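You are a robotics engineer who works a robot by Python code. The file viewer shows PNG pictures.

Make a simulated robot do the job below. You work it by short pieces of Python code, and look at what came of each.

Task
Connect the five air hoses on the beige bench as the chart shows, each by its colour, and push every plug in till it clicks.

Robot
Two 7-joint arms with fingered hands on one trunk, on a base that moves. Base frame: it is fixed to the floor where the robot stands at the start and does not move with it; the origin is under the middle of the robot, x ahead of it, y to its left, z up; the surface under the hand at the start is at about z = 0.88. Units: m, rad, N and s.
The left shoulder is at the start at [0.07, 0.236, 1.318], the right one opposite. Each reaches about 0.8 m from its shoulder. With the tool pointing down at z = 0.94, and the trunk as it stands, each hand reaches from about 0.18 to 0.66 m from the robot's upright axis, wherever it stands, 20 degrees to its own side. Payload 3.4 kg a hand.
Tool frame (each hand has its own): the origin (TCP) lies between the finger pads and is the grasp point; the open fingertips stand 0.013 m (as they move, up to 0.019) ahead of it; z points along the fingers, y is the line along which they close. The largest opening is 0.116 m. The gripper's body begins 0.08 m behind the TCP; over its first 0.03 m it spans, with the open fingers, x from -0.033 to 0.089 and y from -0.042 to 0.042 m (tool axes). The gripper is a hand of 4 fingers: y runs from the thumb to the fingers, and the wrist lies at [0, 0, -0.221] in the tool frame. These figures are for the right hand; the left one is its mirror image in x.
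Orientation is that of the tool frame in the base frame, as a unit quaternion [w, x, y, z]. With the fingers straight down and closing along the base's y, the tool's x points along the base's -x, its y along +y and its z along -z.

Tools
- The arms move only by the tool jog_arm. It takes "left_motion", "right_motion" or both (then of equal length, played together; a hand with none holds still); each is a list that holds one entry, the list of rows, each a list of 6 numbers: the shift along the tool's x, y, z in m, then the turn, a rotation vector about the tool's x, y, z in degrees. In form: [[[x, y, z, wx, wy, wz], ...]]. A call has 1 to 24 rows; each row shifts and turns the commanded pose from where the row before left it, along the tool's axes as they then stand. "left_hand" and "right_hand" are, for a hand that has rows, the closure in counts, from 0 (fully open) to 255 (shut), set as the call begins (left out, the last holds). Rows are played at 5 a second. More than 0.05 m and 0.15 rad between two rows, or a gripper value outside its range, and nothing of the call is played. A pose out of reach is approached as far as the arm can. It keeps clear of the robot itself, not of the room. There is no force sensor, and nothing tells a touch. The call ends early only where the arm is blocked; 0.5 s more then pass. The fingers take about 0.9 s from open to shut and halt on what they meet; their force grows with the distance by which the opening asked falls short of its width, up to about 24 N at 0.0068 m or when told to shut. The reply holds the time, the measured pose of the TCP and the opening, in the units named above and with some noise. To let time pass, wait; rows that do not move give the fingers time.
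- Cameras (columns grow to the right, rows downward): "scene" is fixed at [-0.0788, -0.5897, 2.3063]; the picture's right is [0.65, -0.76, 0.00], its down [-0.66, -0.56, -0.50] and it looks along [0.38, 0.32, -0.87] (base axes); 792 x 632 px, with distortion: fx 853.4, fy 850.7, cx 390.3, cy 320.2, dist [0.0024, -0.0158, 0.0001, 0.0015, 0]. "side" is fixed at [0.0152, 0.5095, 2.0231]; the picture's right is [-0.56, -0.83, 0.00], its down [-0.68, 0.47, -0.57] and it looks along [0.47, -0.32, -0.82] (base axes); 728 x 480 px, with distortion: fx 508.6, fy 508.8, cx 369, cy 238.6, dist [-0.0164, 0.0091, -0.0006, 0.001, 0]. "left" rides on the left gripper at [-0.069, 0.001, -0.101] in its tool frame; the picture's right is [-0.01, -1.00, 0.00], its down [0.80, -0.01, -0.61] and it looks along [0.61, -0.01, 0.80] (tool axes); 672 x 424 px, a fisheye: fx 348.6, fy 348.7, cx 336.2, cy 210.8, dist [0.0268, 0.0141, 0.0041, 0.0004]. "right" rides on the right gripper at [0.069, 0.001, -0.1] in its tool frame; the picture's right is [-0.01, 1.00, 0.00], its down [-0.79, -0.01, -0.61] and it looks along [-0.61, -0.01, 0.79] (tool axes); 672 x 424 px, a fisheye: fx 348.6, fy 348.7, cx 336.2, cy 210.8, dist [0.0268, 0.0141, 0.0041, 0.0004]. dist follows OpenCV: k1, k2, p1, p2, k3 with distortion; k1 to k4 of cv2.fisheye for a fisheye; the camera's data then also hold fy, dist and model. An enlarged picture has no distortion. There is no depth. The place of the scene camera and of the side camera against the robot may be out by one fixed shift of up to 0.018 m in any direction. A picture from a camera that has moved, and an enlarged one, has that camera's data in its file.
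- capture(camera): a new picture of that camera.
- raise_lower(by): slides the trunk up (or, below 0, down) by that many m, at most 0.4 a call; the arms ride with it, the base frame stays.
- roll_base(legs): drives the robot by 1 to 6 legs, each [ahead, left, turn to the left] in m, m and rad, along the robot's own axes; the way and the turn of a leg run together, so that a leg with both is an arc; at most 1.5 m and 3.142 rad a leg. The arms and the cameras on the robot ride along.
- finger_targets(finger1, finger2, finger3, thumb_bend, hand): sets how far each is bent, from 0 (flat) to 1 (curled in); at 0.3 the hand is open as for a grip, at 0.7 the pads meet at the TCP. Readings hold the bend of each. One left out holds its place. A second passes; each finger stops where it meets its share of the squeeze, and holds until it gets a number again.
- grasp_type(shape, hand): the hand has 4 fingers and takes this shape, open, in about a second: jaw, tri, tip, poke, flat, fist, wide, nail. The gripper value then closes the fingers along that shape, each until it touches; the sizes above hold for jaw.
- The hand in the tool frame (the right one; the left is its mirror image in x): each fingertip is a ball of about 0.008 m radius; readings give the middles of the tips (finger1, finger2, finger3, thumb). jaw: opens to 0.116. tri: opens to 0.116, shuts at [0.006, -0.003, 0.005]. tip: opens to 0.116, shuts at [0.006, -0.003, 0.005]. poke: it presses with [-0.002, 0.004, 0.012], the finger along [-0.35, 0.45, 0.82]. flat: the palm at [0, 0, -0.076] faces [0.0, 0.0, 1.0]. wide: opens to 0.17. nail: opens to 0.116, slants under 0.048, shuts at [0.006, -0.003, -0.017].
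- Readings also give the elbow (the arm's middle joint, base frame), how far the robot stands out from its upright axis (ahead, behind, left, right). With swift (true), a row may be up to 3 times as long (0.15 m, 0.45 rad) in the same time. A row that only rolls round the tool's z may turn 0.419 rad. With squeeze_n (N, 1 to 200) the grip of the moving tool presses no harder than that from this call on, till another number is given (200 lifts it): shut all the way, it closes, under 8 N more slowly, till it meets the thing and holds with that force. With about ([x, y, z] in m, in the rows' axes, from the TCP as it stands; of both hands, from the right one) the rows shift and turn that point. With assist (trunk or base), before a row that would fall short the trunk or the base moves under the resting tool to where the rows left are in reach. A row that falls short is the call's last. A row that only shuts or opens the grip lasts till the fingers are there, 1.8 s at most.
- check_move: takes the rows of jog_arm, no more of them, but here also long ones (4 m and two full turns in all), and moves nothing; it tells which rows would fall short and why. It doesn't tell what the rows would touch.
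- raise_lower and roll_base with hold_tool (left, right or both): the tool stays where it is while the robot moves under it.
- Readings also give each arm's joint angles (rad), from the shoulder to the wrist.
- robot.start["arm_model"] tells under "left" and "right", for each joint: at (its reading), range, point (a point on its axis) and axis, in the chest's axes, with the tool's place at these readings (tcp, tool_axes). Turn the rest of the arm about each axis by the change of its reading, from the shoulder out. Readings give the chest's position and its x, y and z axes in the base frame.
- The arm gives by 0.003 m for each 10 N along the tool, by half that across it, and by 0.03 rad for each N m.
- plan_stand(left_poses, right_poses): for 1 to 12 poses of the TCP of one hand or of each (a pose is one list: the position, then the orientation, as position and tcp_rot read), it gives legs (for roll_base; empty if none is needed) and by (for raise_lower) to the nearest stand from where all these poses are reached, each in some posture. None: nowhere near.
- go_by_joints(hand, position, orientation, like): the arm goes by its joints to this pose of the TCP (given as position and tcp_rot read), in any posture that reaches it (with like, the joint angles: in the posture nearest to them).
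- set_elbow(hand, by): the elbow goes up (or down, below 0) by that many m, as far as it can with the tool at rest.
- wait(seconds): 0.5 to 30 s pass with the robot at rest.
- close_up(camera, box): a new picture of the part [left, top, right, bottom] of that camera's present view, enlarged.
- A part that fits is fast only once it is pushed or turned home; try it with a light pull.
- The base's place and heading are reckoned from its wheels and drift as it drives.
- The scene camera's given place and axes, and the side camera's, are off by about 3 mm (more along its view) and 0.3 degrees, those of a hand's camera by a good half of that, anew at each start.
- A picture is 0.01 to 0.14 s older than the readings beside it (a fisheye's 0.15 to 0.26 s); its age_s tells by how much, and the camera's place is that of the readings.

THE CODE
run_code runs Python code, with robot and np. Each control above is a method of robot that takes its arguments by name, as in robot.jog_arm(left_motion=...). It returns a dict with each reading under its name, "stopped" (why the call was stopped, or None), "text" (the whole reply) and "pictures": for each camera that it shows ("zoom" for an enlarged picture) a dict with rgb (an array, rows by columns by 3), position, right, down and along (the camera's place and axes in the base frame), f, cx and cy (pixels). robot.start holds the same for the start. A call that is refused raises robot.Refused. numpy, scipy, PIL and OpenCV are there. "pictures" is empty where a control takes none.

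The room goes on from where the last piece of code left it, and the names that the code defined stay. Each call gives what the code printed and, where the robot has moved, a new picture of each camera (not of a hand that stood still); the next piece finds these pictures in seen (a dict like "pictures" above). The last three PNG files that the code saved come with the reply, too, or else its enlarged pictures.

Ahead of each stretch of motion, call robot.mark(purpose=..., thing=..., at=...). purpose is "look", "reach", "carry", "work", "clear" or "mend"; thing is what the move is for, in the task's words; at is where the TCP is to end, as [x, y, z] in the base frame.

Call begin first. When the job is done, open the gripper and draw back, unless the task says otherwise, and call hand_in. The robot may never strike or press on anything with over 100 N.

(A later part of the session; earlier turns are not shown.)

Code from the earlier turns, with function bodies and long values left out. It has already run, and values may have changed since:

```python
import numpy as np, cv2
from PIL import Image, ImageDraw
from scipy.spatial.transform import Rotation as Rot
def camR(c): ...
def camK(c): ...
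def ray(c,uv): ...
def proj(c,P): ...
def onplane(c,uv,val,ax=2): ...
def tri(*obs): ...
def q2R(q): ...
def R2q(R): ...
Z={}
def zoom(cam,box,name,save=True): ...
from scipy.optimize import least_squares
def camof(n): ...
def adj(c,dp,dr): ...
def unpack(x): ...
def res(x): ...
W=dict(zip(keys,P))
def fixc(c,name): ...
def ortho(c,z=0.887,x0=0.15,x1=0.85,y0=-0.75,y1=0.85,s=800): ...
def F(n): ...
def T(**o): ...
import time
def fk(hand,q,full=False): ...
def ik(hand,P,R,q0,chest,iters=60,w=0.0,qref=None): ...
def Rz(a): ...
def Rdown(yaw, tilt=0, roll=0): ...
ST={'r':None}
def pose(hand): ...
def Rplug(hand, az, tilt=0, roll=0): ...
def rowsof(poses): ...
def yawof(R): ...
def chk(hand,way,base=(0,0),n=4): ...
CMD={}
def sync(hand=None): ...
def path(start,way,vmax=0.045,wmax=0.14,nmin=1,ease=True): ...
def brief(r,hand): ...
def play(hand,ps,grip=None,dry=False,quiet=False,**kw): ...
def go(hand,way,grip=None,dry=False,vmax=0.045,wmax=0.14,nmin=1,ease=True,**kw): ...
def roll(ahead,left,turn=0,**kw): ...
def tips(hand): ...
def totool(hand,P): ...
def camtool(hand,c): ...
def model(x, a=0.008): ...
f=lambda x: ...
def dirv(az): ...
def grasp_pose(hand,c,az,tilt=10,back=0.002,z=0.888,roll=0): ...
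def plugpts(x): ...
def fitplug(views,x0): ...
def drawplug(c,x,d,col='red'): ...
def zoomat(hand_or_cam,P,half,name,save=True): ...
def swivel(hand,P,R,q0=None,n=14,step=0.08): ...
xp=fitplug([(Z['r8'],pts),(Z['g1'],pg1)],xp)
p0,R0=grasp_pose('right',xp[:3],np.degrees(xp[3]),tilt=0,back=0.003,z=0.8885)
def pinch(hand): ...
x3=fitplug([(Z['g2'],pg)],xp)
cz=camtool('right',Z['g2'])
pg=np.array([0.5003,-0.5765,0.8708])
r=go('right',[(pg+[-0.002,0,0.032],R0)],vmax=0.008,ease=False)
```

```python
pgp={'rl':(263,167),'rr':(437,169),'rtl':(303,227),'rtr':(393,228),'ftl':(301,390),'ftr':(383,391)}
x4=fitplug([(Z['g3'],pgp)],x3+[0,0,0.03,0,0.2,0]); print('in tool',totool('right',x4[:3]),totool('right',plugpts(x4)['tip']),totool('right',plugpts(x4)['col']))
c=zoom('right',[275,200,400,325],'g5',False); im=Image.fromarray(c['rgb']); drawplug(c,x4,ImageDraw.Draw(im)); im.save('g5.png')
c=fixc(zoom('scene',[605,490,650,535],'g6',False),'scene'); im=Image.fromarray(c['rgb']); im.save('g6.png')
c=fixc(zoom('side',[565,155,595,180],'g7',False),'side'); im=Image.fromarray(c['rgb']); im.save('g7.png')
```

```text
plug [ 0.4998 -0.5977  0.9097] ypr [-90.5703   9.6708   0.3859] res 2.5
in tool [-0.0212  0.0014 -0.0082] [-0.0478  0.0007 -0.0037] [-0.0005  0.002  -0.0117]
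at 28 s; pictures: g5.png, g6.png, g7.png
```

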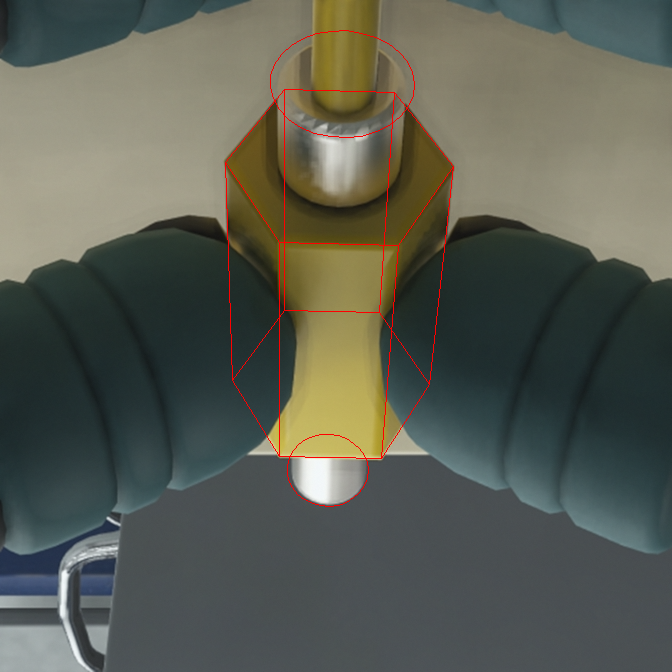

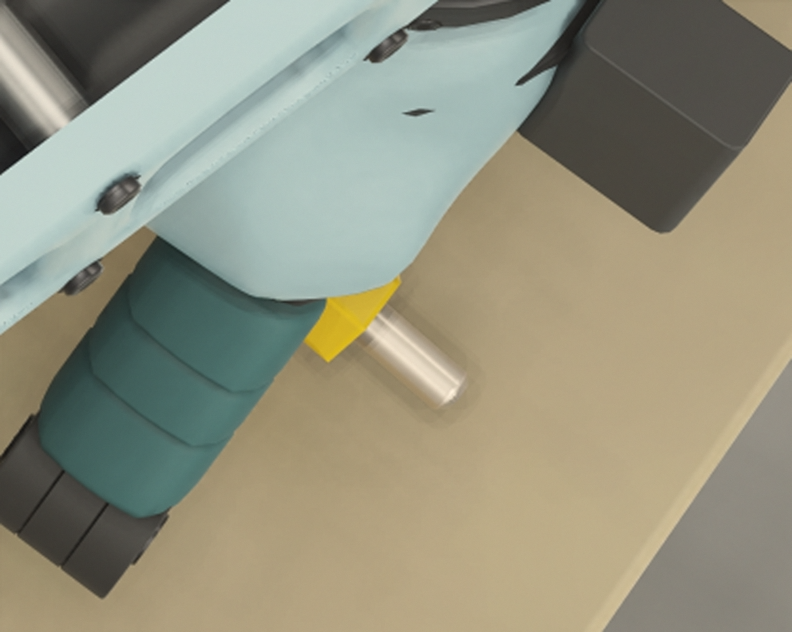

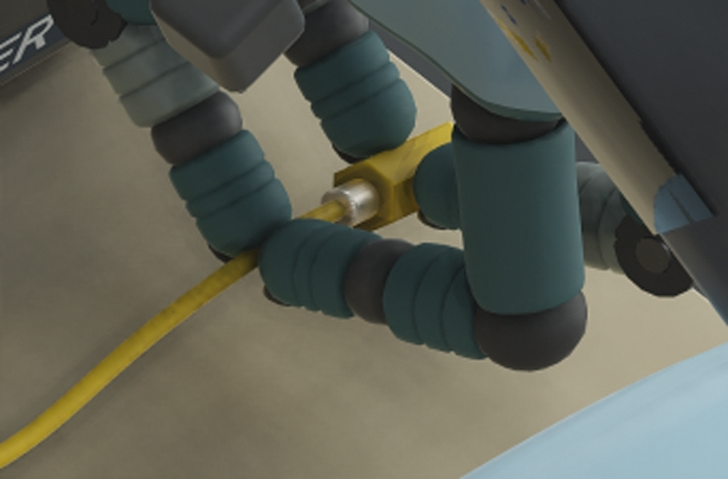

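```python
src8=r'''
AXAZ=0.55
def inhand(hand,x):
    p,R=pose(hand); P=plugpts(x); t=(P['tip']-p)@R; a=(P['tip']-P['c'])@R; return t,a/np.linalg.norm(a)
def align(hand,t,a,tip,az=None,el=0):
    az=AXAZ if az is None else az
    R=Rplug(hand,az); d=dirv(az)*np.cos(np.radians(el))+np.array([0,0,np.sin(np.radians(el))])
    v=R@a; ax=np.cross(v,d); ang=np.arctan2(np.linalg.norm(ax),v@d)
    R=Rot.from_rotvec(ax/max(np.linalg.norm(ax),1e-9)*ang).as_matrix()@R
    return np.array(tip)-R@t,R
'''
exec(src8); open('/workdir/h8.py','w').write(src8)
t_,a_=inhand('right',x4); print(t_,a_)
PORT={k:W[k].copy() for k in ['OUT','P','1','2','3','4','FWD','BACK','OPEN','SHUT']}
PORT['OPEN']=np.array([0.5696,-0.5235,0.9385])
pp,RR=align('right',t_,a_,PORT['OPEN']-0.014*dirv(AXAZ))
way=[([0.484,-0.555,0.922],Rplug('right',-50,4)),([0.49,-0.527,0.927],Rplug('right',-12,9)),(pp,RR)]
print(pp)
if 'every' in go('right',way,dry=True,wmax=0.12):
    r=go('right',way,wmax=0.12); print(r['right_fingertips'])
    time.sleep(0.5); zoom('right',[255,200,415,360],'g3'); zoomat('scene',PORT['OPEN'],28,'g4'); zoomat('side',PORT['OPEN'],18,'g5')
```

```text
[-0.0478  0.0007 -0.0037] [-0.9856 -0.0277  0.1666]
[ 0.5091 -0.5261  0.9269]
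15 rows: every row is in reach
right t 31.5 stopped None p [ 0.5078 -0.5268  0.9263] err mm [-1.3 -0.7 -0.6] rot err [-0.05 -0.05  0.03] gap 0.0007
   q [-0.363, 0.878, 0.265, 1.906, -2.25, 1.452, 1.628] elbow [0.1624, -0.5319, 1.1486] chest [0.1319, -0.0814, 1.3168]
[[0.0185, 0.0078, -0.0166], [-0.0185, 0.0106, -0.0189], [-0.0188, -0.0107, -0.0187], [0.0184, -0.0056, -0.0168]]
at 31 s; pictures: scene, right, side, g3.png, g4.png, g5.png
```

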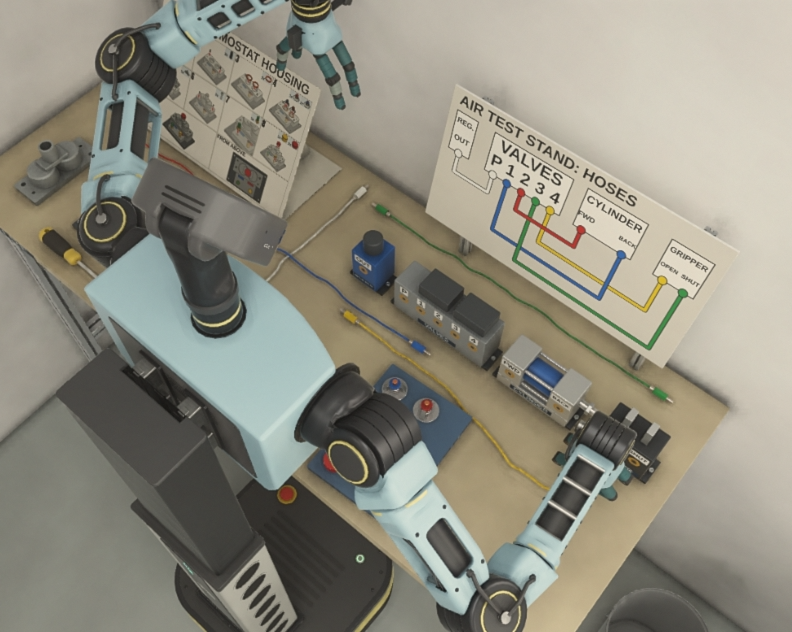

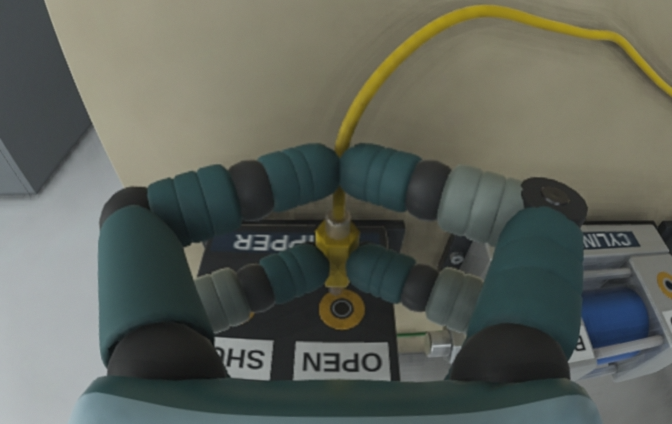

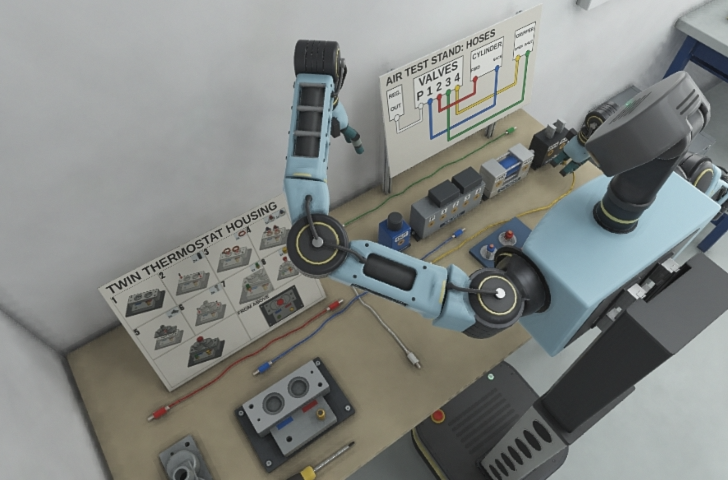

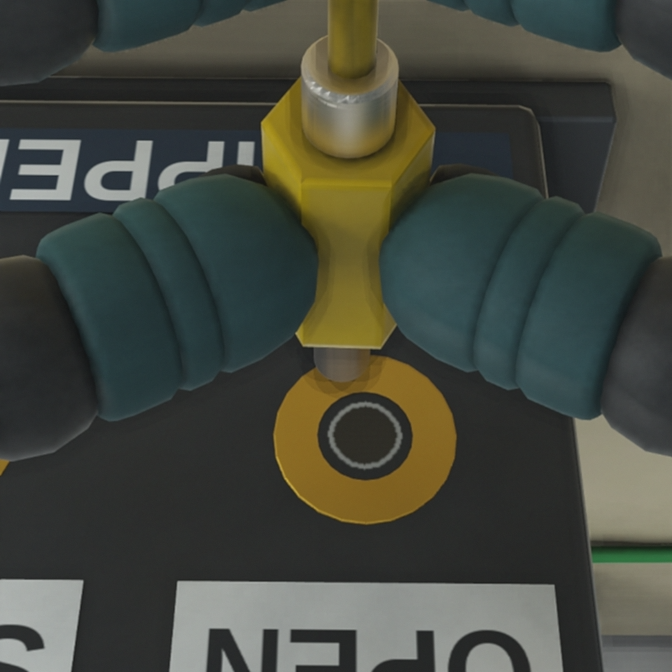

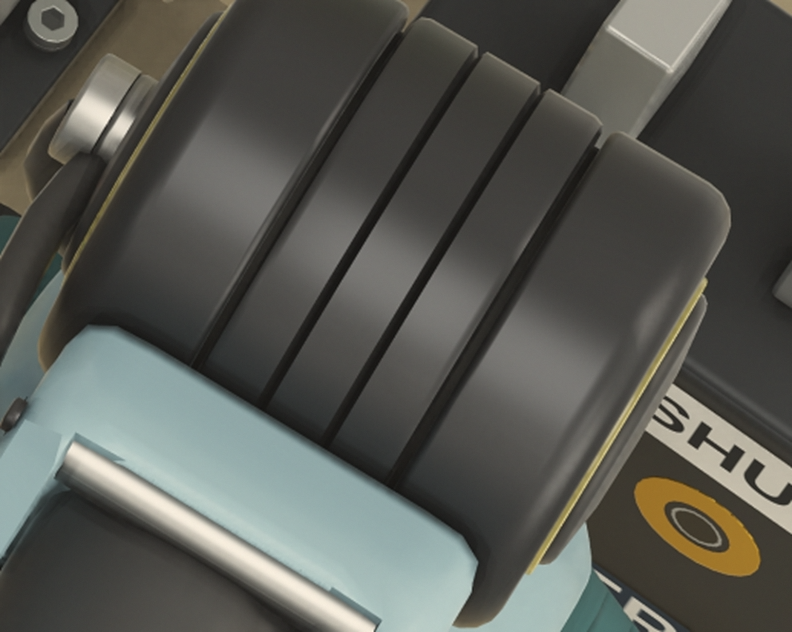

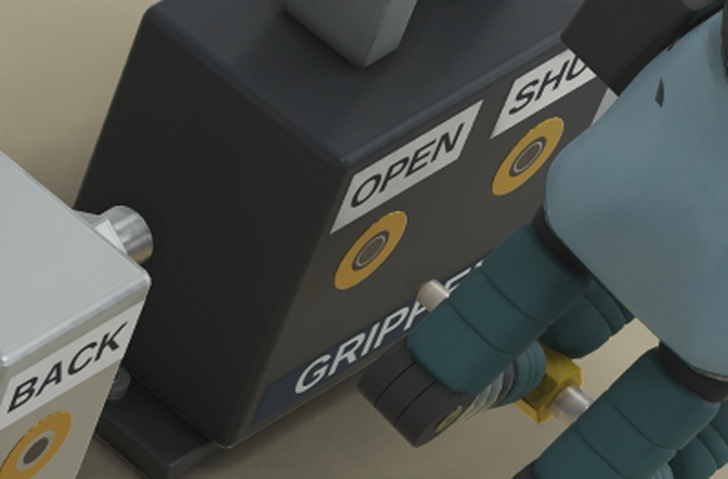

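```python
src9=r'''
def ringpts(c,uv,rad):
    im=cv2.GaussianBlur(c['rgb'].astype(np.float32),(0,0),1.0)
    g=(im[...,0]-im[...,2])/(im.sum(2)+20)
    out=[]
    for a in np.radians(np.arange(0,360,4)):
        t=np.arange(0.55*rad,1.6*rad,0.25); u=uv[0]+t*np.cos(a); v=uv[1]+t*np.sin(a)
        s=cv2.remap(im[...,0]-im[...,2],u.astype(np.float32)[None],v.astype(np.float32)[None],cv2.INTER_LINEAR)[0]
        d=-np.gradient(s); i=d.argmax()
        if d[i]>1.2 and s[:i+1].max()>35: out.append((u[i],v[i]))
    return np.array(out)
def fitring(c,P0,rr=0.0105,az=None,draw=None):
    n=dirv(AXAZ if az is None else az); P0=np.array(P0,float)
    e1=np.cross([0,0,1],n); uv=proj(c,P0); rad=np.linalg.norm(proj(c,P0+rr*e1)-uv)
    E=ringpts(c,uv,rad); D=np.array([ray(c,e)[1] for e in E]); o=np.array(c['position'])
    def f(P):
        X=o+D*((P-o)@n/(D@n))[:,None]; return (np.linalg.norm(X-P,axis=1)-rr)*1e3
    s=least_squares(f,P0,loss='cauchy',f_scale=0.3,x_scale=1e-3); s=least_squares(f,s.x,loss='cauchy',f_scale=0.07,x_scale=1e-3)
    print('ring',s.x,'inl',(np.abs(s.fun)<0.15).sum(),'/',len(E),'uv',proj(c,s.x))
    if draw is not None:
        t=np.linspace(0,2*np.pi,60); draw.line([tuple(u) for u in proj(c,s.x+rr*(np.outer(np.cos(t),e1)+np.outer(np.sin(t),[0,0,1])))],fill='cyan')
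    return s.x
def rel(dv):
    n=dirv(AXAZ); return np.round(np.array([dv@n,dv@np.cross([0,0,1],n),dv[2]])*1e3,1)
def tipvia(ch,uvh,c2,uvport,uvtip,port):
    """tip from the hand ray and a fixed camera's picture, that camera shifted so that the port fits"""
    o,d=ray(c2,uvport); c2=dict(c2); q=port-o; c2['position']=o+(q-(q@d)*d)
    P,e=tri((ch,uvh),(c2,uvtip)); print('tip-port (along,left,up) mm',rel(P-port),e); return P
'''
exec(src9); open('/workdir/h9.py','w').write(src9)
c=Z['g3']; im=Image.fromarray(c['rgb']); d=ImageDraw.Draw(im)
port=fitring(c,onplane(c,(365,437),0.5696,0),draw=d)
p_,R_=pose('right'); x0=np.r_[p_+R_@(t_-0.027*a_),0,0,0]
x5=fitplug([(c,{'rl':(262,122),'rr':(436,125),'rtl':(303,181),'rtr':(392,183),'ftl':(303,347),'ftr':(382,348)})],x0); drawplug(c,x5,d); im.save('a.png')
print('hand only',rel(plugpts(x5)['tip']-port), inhand('right',x5))
tp=tipvia(c,(341.5,357),fixc(Z['g5'],'side'),(371,250),(425,287),port)
print('port by two views',tri((c,proj(c,port)),(Z['r9'],(327,238))))
```

```text
ring [ 0.5699 -0.5226  0.9405] inl 80 / 88 uv [364.436  434.9517]
plug [ 0.5288 -0.526   0.9392] ypr [ 0.8149 -0.608   0.6762] res 1.0
hand only [-14.2  -3.   -1. ] (array([-0.0495, -0.0007, -0.0049]), array([-0.9873, -0.0237,  0.157 ]))
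tip-port (along,left,up) mm [-13.9  -3.   -1.8] [0.0002, 0.0002]
port by two views (array([ 0.5681, -0.5226,  0.9414]), [0.0, 0.0])
at 31 s; pictures: a.png
```

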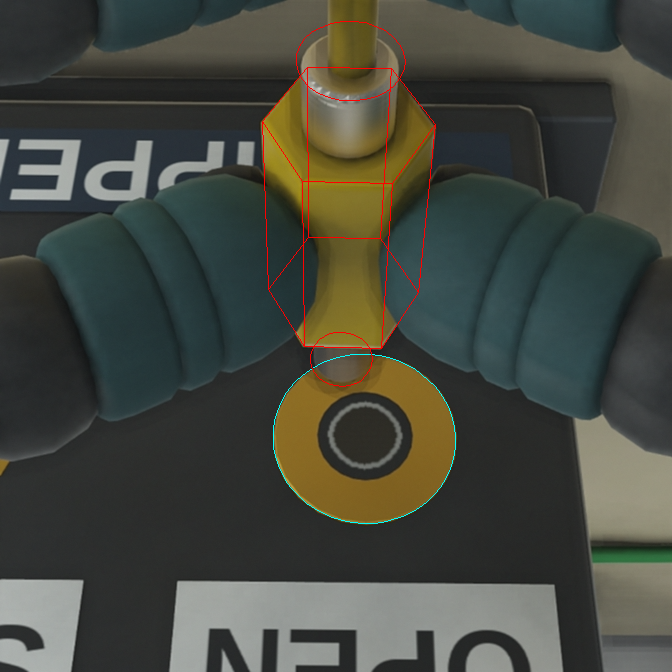

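```python
def nudge(hand,along=0,left=0,up=0,step=0.006,**kw):
    n=dirv(AXAZ); dv=(along*n+left*np.cross([0,0,1],n)+np.array([0,0,up]))*1e-3
    p,R=CMD[hand]; r=go(hand,[(p+dv,R)],vmax=step,ease=False,**kw); print('   tips',r[hand+'_fingertips']); time.sleep(0.5); return r
r=nudge('right',11.5,3.0,1.4)
c=zoom('right',[255,200,415,360],'g3'); zoomat('side',PORT['OPEN'],18,'g5')
```

```text
right t 32.4 stopped None p [ 0.5212 -0.522   0.9281] err mm [ 0.6  1.  -0.2] rot err [-0.27 -0.05 -0.1 ] gap 0.0007
   q [-0.302, 0.887, 0.216, 1.88, -2.253, 1.461, 1.642] elbow [0.1791, -0.5307, 1.1465] chest [0.1319, -0.0814, 1.3168]
   tips [[0.0185, 0.0078, -0.0166], [-0.0185, 0.0106, -0.0189], [-0.0188, -0.0107, -0.0187], [0.0184, -0.0056, -0.0168]]
at 32 s; pictures: scene, right, side, g3.png, g5.png
```

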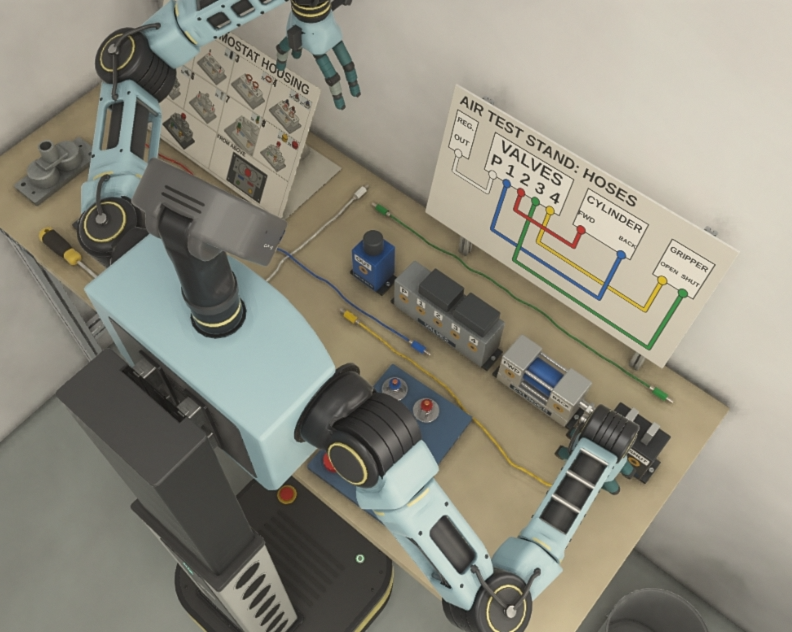

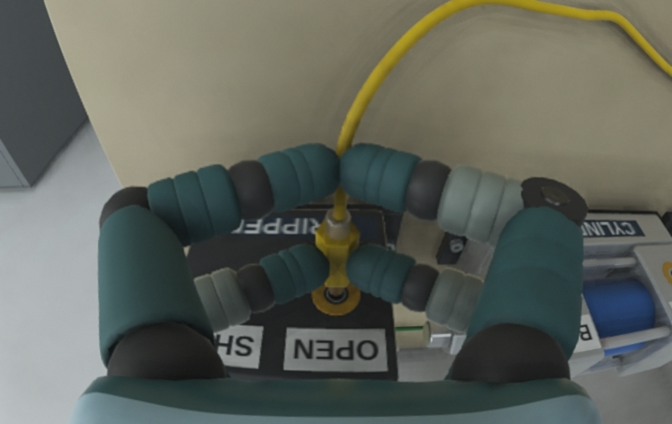

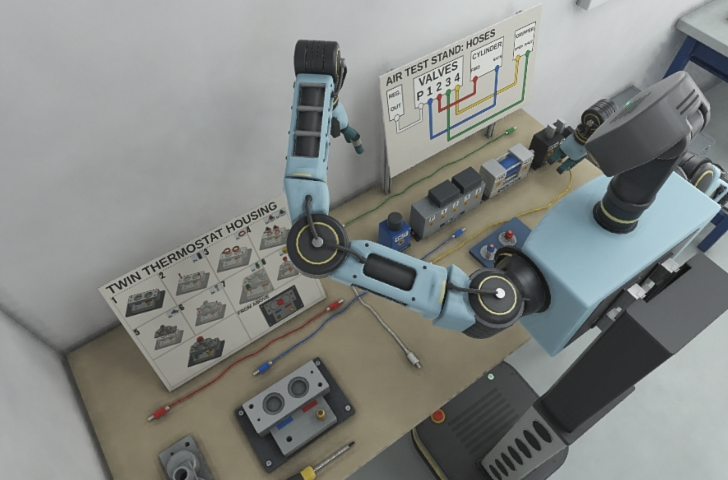

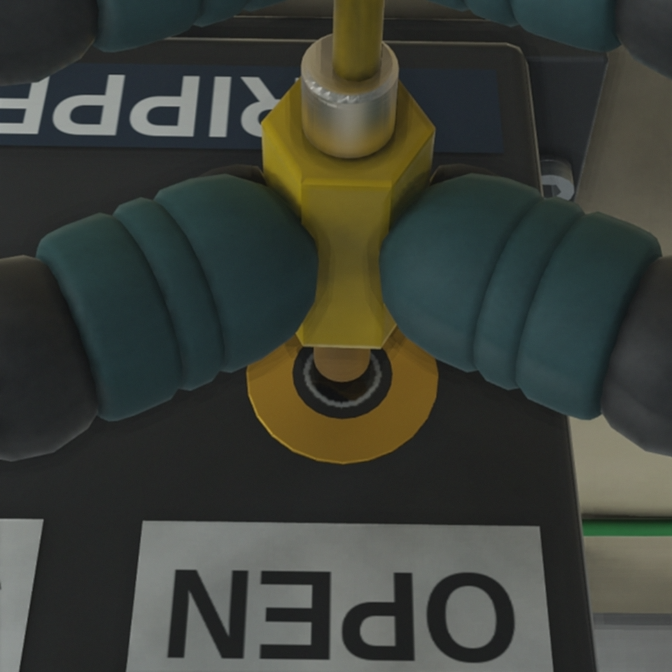

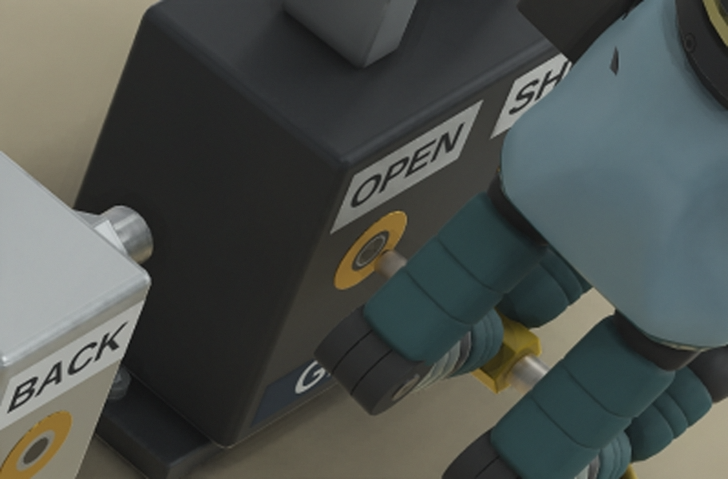

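```python
c=Z['g3']; port=fitring(c,onplane(c,(342,371),0.5696,0))
x0=x5+[0.012,0.003,0.001,0,0,0]
x5=fitplug([(c,{'rl':(262,122),'rr':(436,125),'rtl':(303,181),'rtr':(392,183),'ftl':(303,347),'ftr':(382,348)})],x0)
print('hand only',rel(plugpts(x5)['tip']-port))
tp=tipvia(c,(341.5,356),fixc(Z['g5'],'side'),(371,250),(382,259),port)
```

```text
ring [ 0.57   -0.5215  0.9392] inl 50 / 81 uv [341.7064 373.3448]
plug [ 0.5399 -0.522   0.9395] ypr [ 0.6916 -0.6771  0.6055] res 1.0
hand only [-3.2 -0.1  0.6]
tip-port (along,left,up) mm [-3.2 -0.1 -0.2] [0.0001, 0.0001]
at 32 s; pictures: none, as the robot has not moved
```

```python
robot.mark(purpose='work',thing='push yellow plug into GRIPPER OPEN',at=(CMD['right'][0]+0.0175*dirv(AXAZ)).tolist())
r=nudge('right',11,0,-0.2,step=0.004)
c=zoom('right',[255,200,415,360],'g3'); zoomat('side',PORT['OPEN'],18,'g5')
```

```text
right t 33.4 stopped None p [ 0.529  -0.5219  0.929 ] err mm [-2.6  0.9  0.9] rot err [-0.05 -0.05  0.03] gap 0.0007
   q [-0.243, 0.892, 0.171, 1.845, -2.253, 1.464, 1.642] elbow [0.1861, -0.5353, 1.1472] chest [0.1292, -0.0825, 1.317]
   tips [[0.0185, 0.0078, -0.0166], [-0.0185, 0.0106, -0.0189], [-0.0188, -0.0107, -0.0187], [0.0184, -0.0056, -0.0168]]
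at 34 s; pictures: scene, right, side, g3.png, g5.png
```

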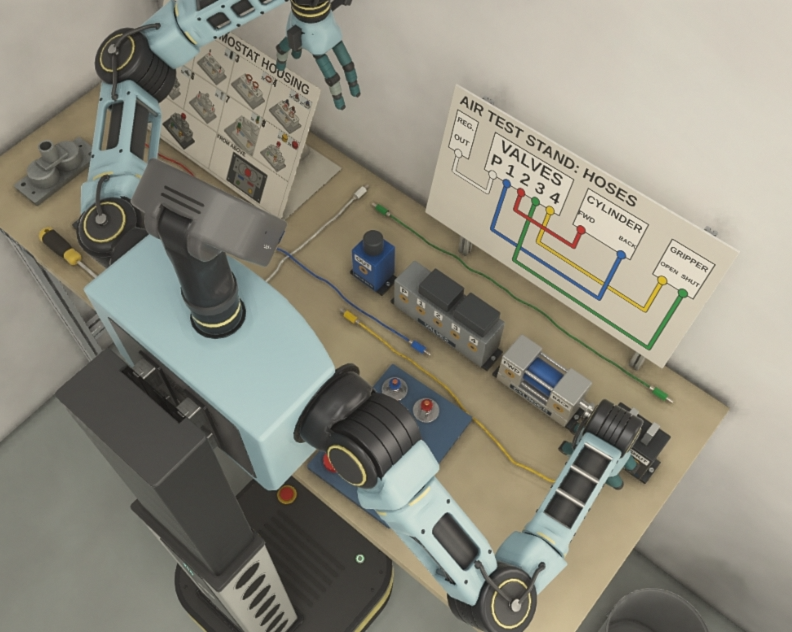

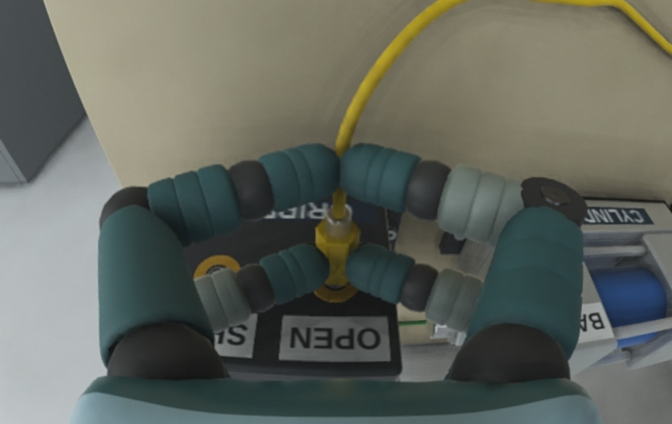

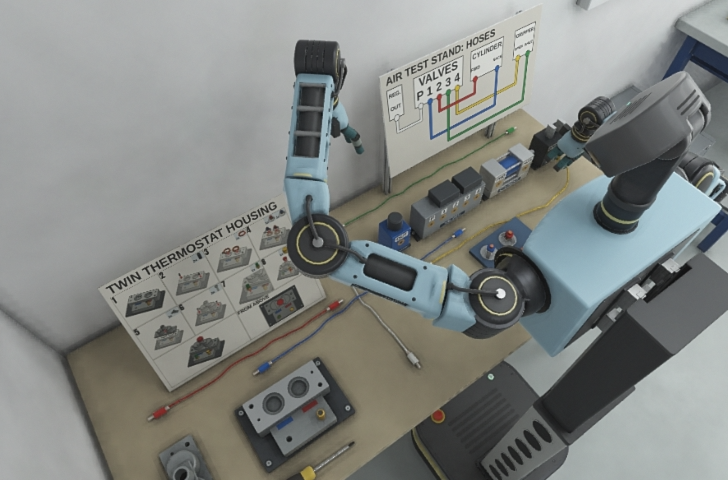

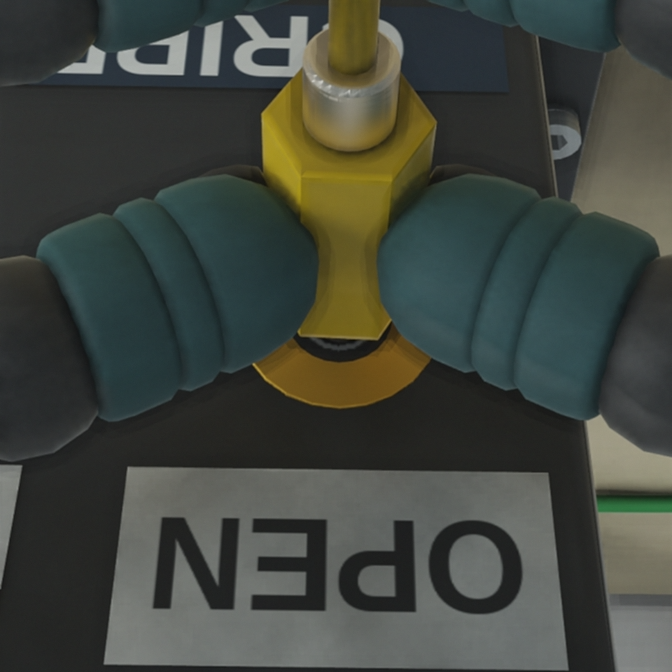

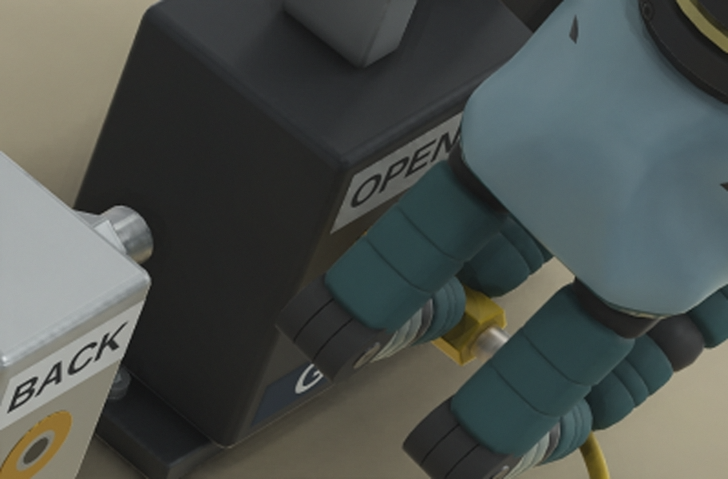

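```python
c=Z['g3']; im=Image.fromarray(c['rgb']); d=ImageDraw.Draw(im)
port2=fitring(c,onplane(c,(339,318),0.5696,0),draw=d)
x6=fitplug([(c,{'rl':(261,114),'rr':(437,119),'rtl':(302,175),'rtr':(392,177),'ftl':(299,335),'ftr':(379,337)})],x5+[0.008,0,0,0,0,0]); drawplug(c,x6,d); im.save('a.png')
print('hand only',rel(plugpts(x6)['tip']-port2),rel(plugpts(x6)['tip']-port), inhand('right',x6))
for uv in [(127,467),(548,473)]: print(onplane(c,uv,0.570,0))
```

```text
ring [ 0.5678 -0.5211  0.9399] inl 33 / 41 uv [338.5492 315.2514]
plug [ 0.5479 -0.5211  0.9401] ypr [0.0304 1.15   0.9231] res 1.4
hand only [ 7.1 -0.1 -0.3] [4.9 0.4 0.4] (array([-0.0471, -0.001 , -0.0028]), array([-0.9816, -0.0373,  0.1872]))
[ 0.57   -0.5414  0.9558]
[ 0.57   -0.5006  0.9558]
at 34 s; pictures: a.png
```

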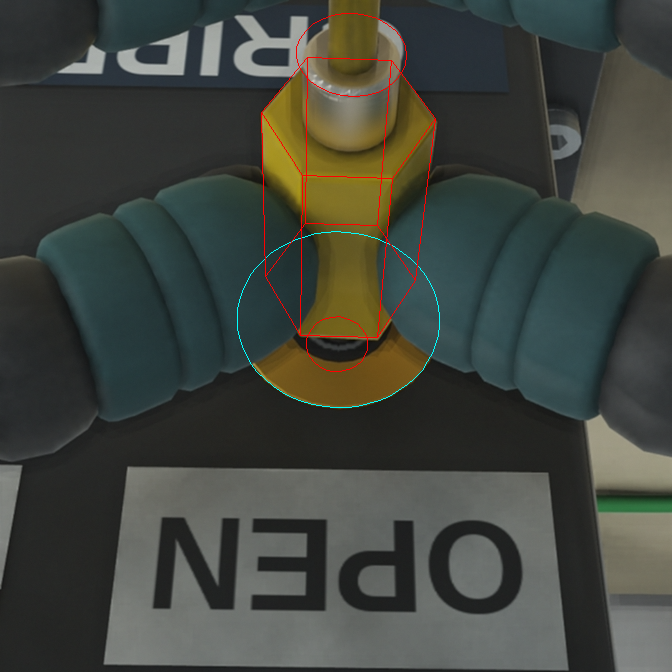

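```python
r=nudge('right',8,0,0,step=0.002,grip=255,squeeze_n=14)
c=zoom('right',[255,200,415,360],'g3'); zoomat('side',PORT['OPEN'],18,'g5')
```

```text
right t 35.1 stopped None p [ 0.5359 -0.5238  0.9295] err mm [-3.7 -1.   1.4] rot err [-0.27 -0.05 -0.1 ] gap 0.0
   q [-0.195, 0.894, 0.138, 1.815, -2.257, 1.466, 1.641] elbow [0.1937, -0.5331, 1.1467] chest [0.1286, -0.081, 1.3153]
   tips [[0.0186, 0.0073, -0.0177], [-0.0183, 0.0098, -0.0196], [-0.0192, -0.0082, -0.0204], [0.0186, -0.0052, -0.0189]]
at 35 s; pictures: scene, right, side, g3.png, g5.png
```

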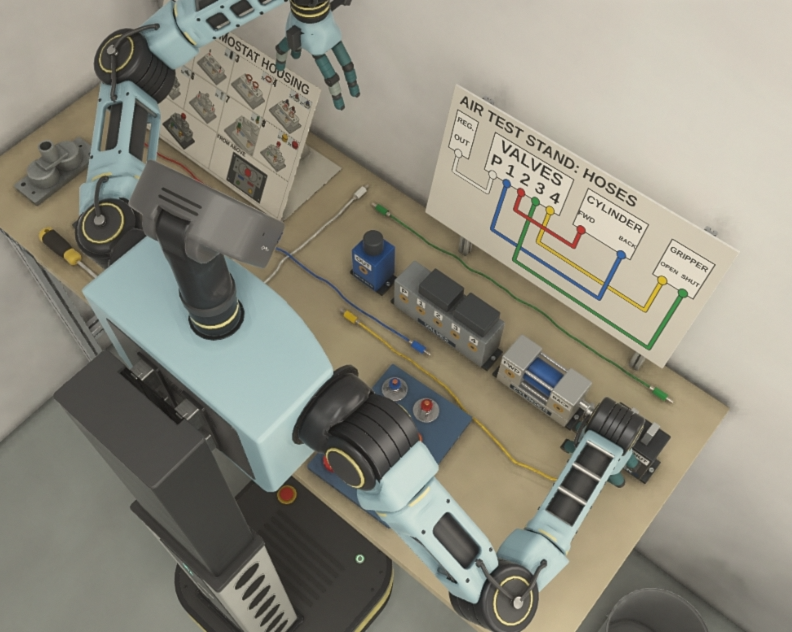

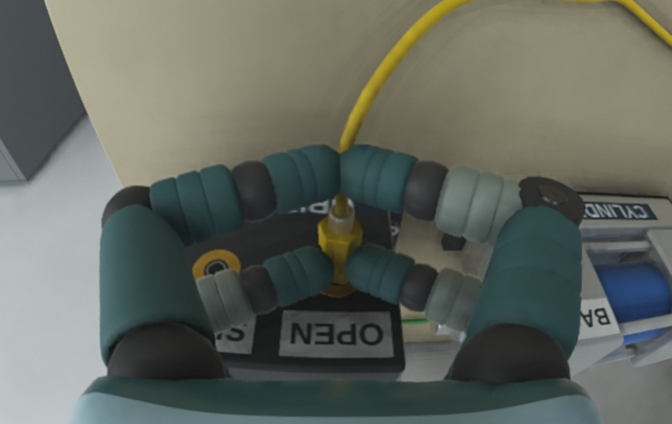

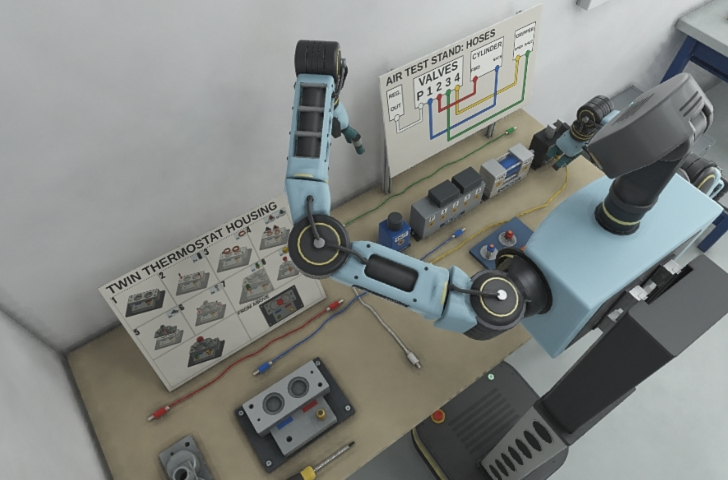

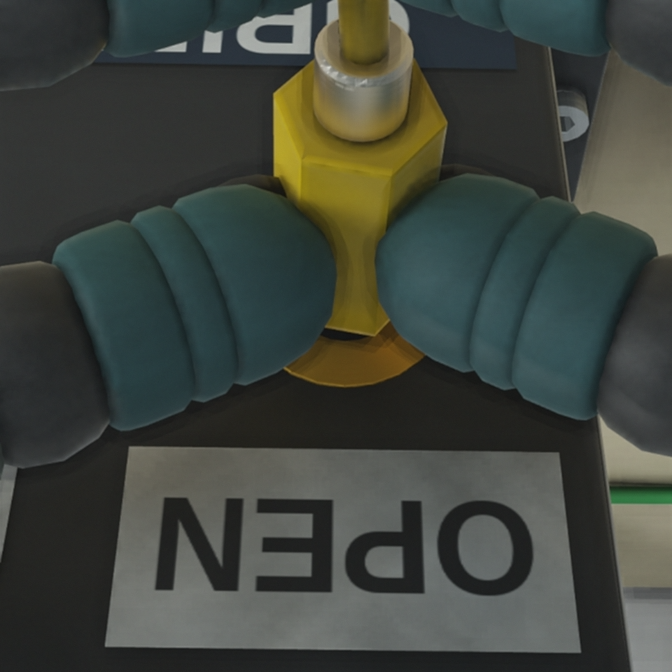

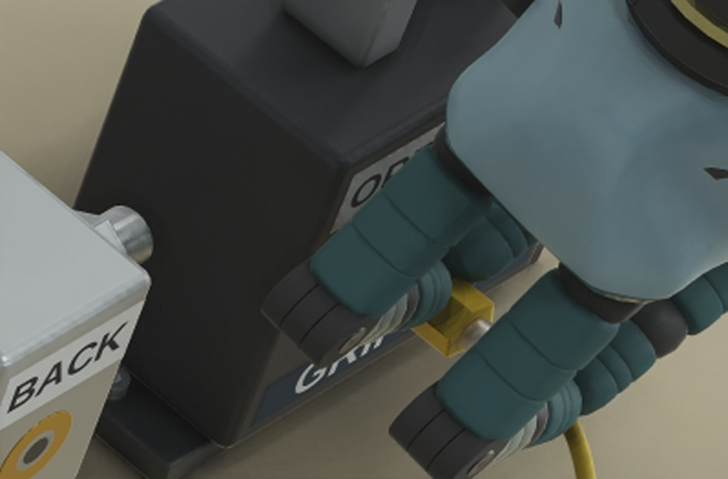

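```python
cs=fixc(Z['g5'],'side'); o,d_=ray(cs,(371,250)); q=port-o; cs=dict(cs); cs['position']=o+(q-(q@d_)*d_)
im=Image.fromarray(cs['rgb']).resize((1456,958),Image.LANCZOS); d=ImageDraw.Draw(im)
c2=dict(cs); c2['f']*=2; c2['cx']=c2['cx']*2+.5; c2['cy']=c2['cy']*2+.5
for dep,col in [(0.007,'red'),(0.014,'cyan')]:
    drawplug(c2,np.r_[port+(dep-0.027)*dirv(AXAZ),0.01,0,0.15],d,col)
im.crop((700,450,1150,850)).resize((900,800),Image.LANCZOS).save('a.png')
c=Z['g3']; port3=fitring(c,onplane(c,(345,295),0.5696,0))
x7=fitplug([(c,{'rl':(274,93),'rr':(447,122),'rtl':(303,160),'rtr':(392,174),'ftr':(371,335)})],x6)
print(rel(plugpts(x7)['tip']-port3),rel(plugpts(x7)['tip']-port), inhand('right',x7))
for uv in [(129,446),(559,453)]: print(onplane(c,uv,0.570,0))
print(r['robot x, y, heading'],r['chest axes'])
```

```text
ring [ 0.5342 -0.5245  0.96  ] inl 17 / 32 uv [335.6865 254.7593]
plug [ 0.5537 -0.5227  0.9402] ypr [-1.3012  1.0322  9.3972] res 0.6
[ 46.6   0.7 -20.3] [10.7 -2.   0.5] (array([-0.0459, -0.0012, -0.0026]), array([-0.981 , -0.0581,  0.1852]))
[ 0.57   -0.5428  0.9574]
[ 0.57   -0.5028  0.9573]
[0.1317, -0.0798, -0.002] [[1.0, 0.0006, 0.0004], [-0.0006, 1.0, 0.0006], [-0.0004, -0.0006, 1.0]]
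at 35 s; pictures: a.png
```

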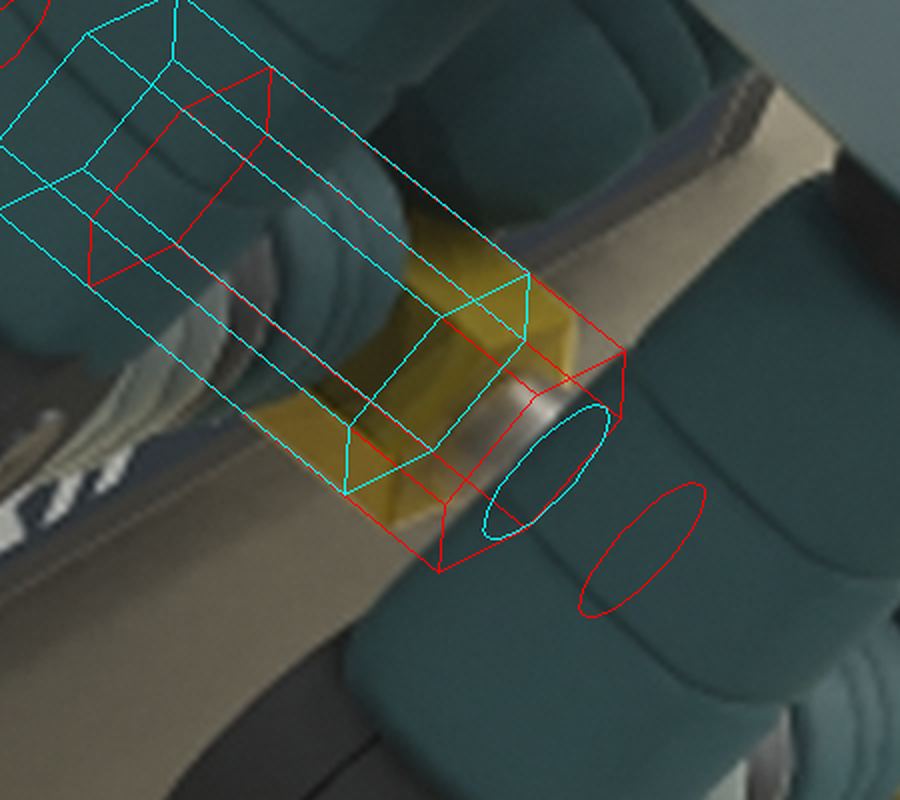

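```python
def sideview(name,portname,uvport,deps=(0.0105,0.014),half=18,roll=0.0,cam='side',crop=None):
    c=fixc(zoomat(cam,PORT[portname],half,name,False),cam); P=PORT[portname]
    if uvport is not None:
        o,d_=ray(c,uvport); q=P-o; c['position']=o+(q-(q@d_)*d_)
    H,Wd=c['rgb'].shape[:2]; im=Image.fromarray(c['rgb']).resize((2*Wd,2*H),Image.LANCZOS); d=ImageDraw.Draw(im)
    c2=dict(c); c2['f']*=2; c2['cx']=c2['cx']*2+.5; c2['cy']=c2['cy']*2+.5
    for dep,col in zip(deps,['red','cyan']):
        x=np.r_[P+(dep-0.027)*dirv(AXAZ),0.01,0,roll]; pp=plugpts(x)
        d.line([tuple(proj(c2,pp['r'+k])) for k in ['r','tr','tl','l','bl','br','r']],fill=col)
    u,v=proj(c2,P-0.018*dirv(AXAZ)); im.crop((int(u-350),int(v-280),int(u+350),int(v+280))).save(name+'.png')
r=nudge('right',5,0,0,step=0.002)
c=zoom('right',[255,200,415,360],'g3'); sideview('g5','OPEN',(371,250),roll=0.15)
```

```text
right t 36.1 stopped None p [ 0.5394 -0.5236  0.9279] err mm [-5.2 -0.9 -0.2] rot err [-0.25 -0.28 -0.21] gap 0.0
   q [-0.171, 0.892, 0.12, 1.798, -2.26, 1.466, 1.639] elbow [0.1993, -0.5336, 1.1443] chest [0.1281, -0.081, 1.3153]
   tips [[0.0186, 0.0073, -0.0177], [-0.0183, 0.0098, -0.0196], [-0.0192, -0.0082, -0.0204], [0.0186, -0.0052, -0.0189]]
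at 36 s; pictures: scene, right, side, g3.png, g5.png
```

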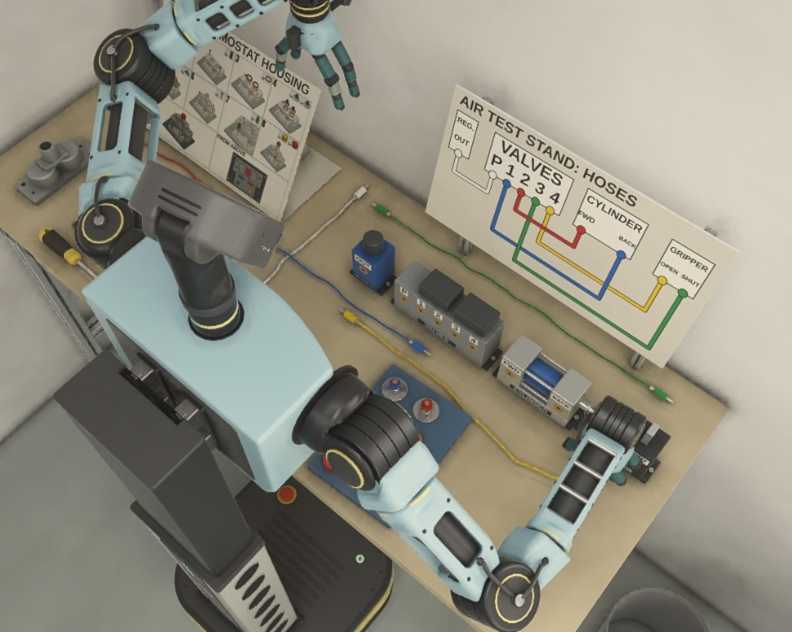

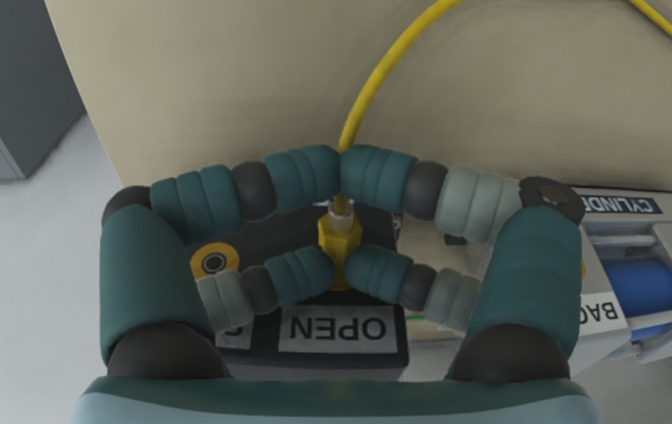

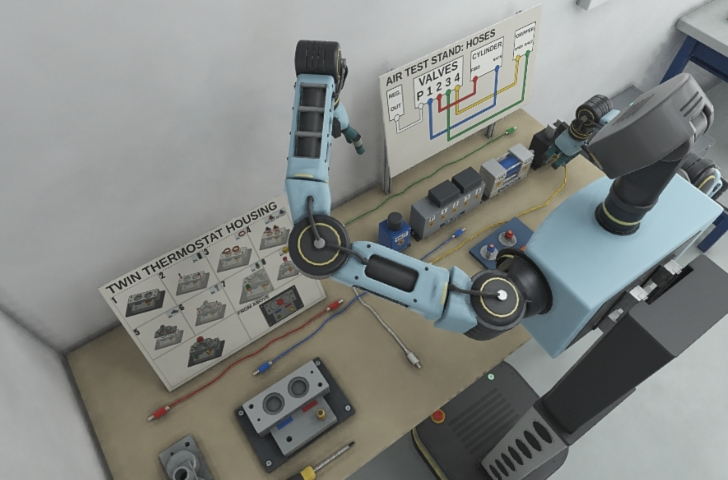

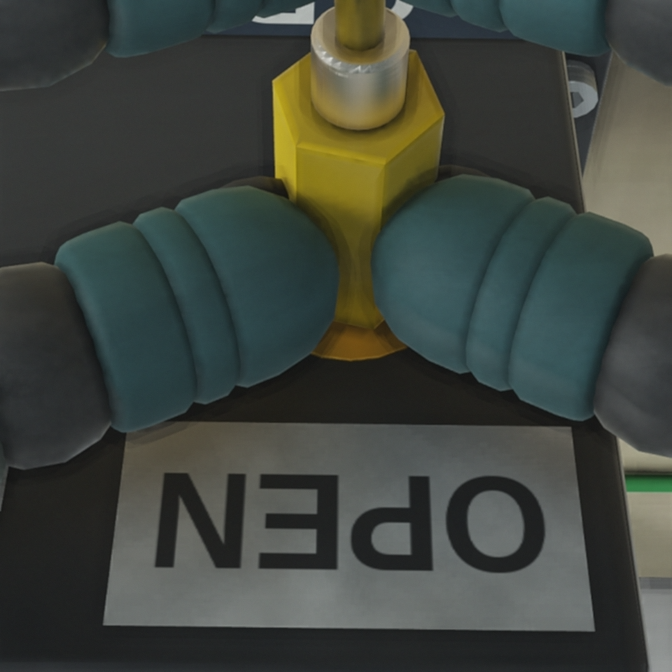

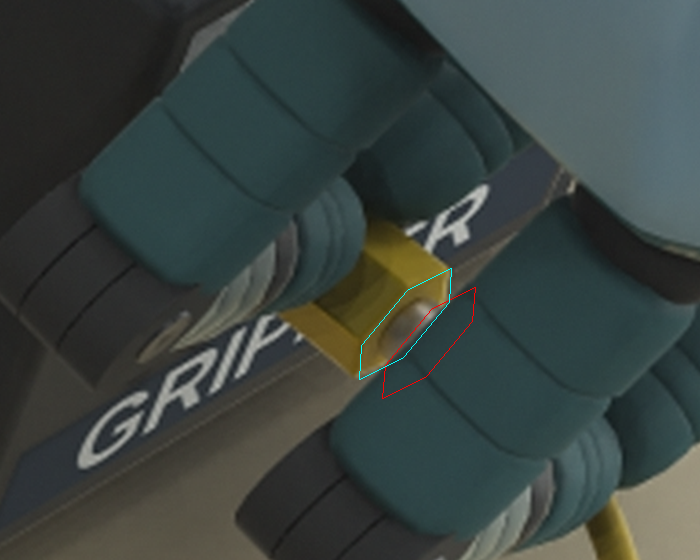

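```python
r=nudge('right',1.5,0,0,step=0.002)
sideview('g4','OPEN',(371,250),roll=0.15)
r=nudge('right',-9.5,0,0,step=0.0035)
c=zoom('right',[255,200,415,360],'g3'); sideview('g5','OPEN',(371,250),roll=0.15)
```

```text
right t 36.5 stopped None p [ 0.5396 -0.5236  0.9279] err mm [-6.5 -0.9 -0.2] rot err [-0.26 -0.28 -0.1 ] gap 0.0
   q [-0.169, 0.892, 0.119, 1.798, -2.26, 1.466, 1.639] elbow [0.1973, -0.5342, 1.1422] chest [0.1281, -0.0811, 1.3152]
   tips [[0.0186, 0.0073, -0.0177], [-0.0183, 0.0098, -0.0196], [-0.0192, -0.0082, -0.0204], [0.0186, -0.0052, -0.0189]]
right t 37.5 stopped None p [ 0.538  -0.5228  0.9286] err mm [1.4 0.  0.5] rot err [-0.26 -0.28 -0.1 ] gap 0.0
   q [-0.204, 0.894, 0.145, 1.82, -2.257, 1.463, 1.644] elbow [0.1947, -0.531, 1.1451] chest [0.1318, -0.0811, 1.3156]
   tips [[0.0186, 0.0073, -0.0177], [-0.0183, 0.0098, -0.0196], [-0.0192, -0.0082, -0.0204], [0.0186, -0.0052, -0.0189]]
at 38 s; pictures: scene, left, side, g4.png, g3.png, g5.png
```

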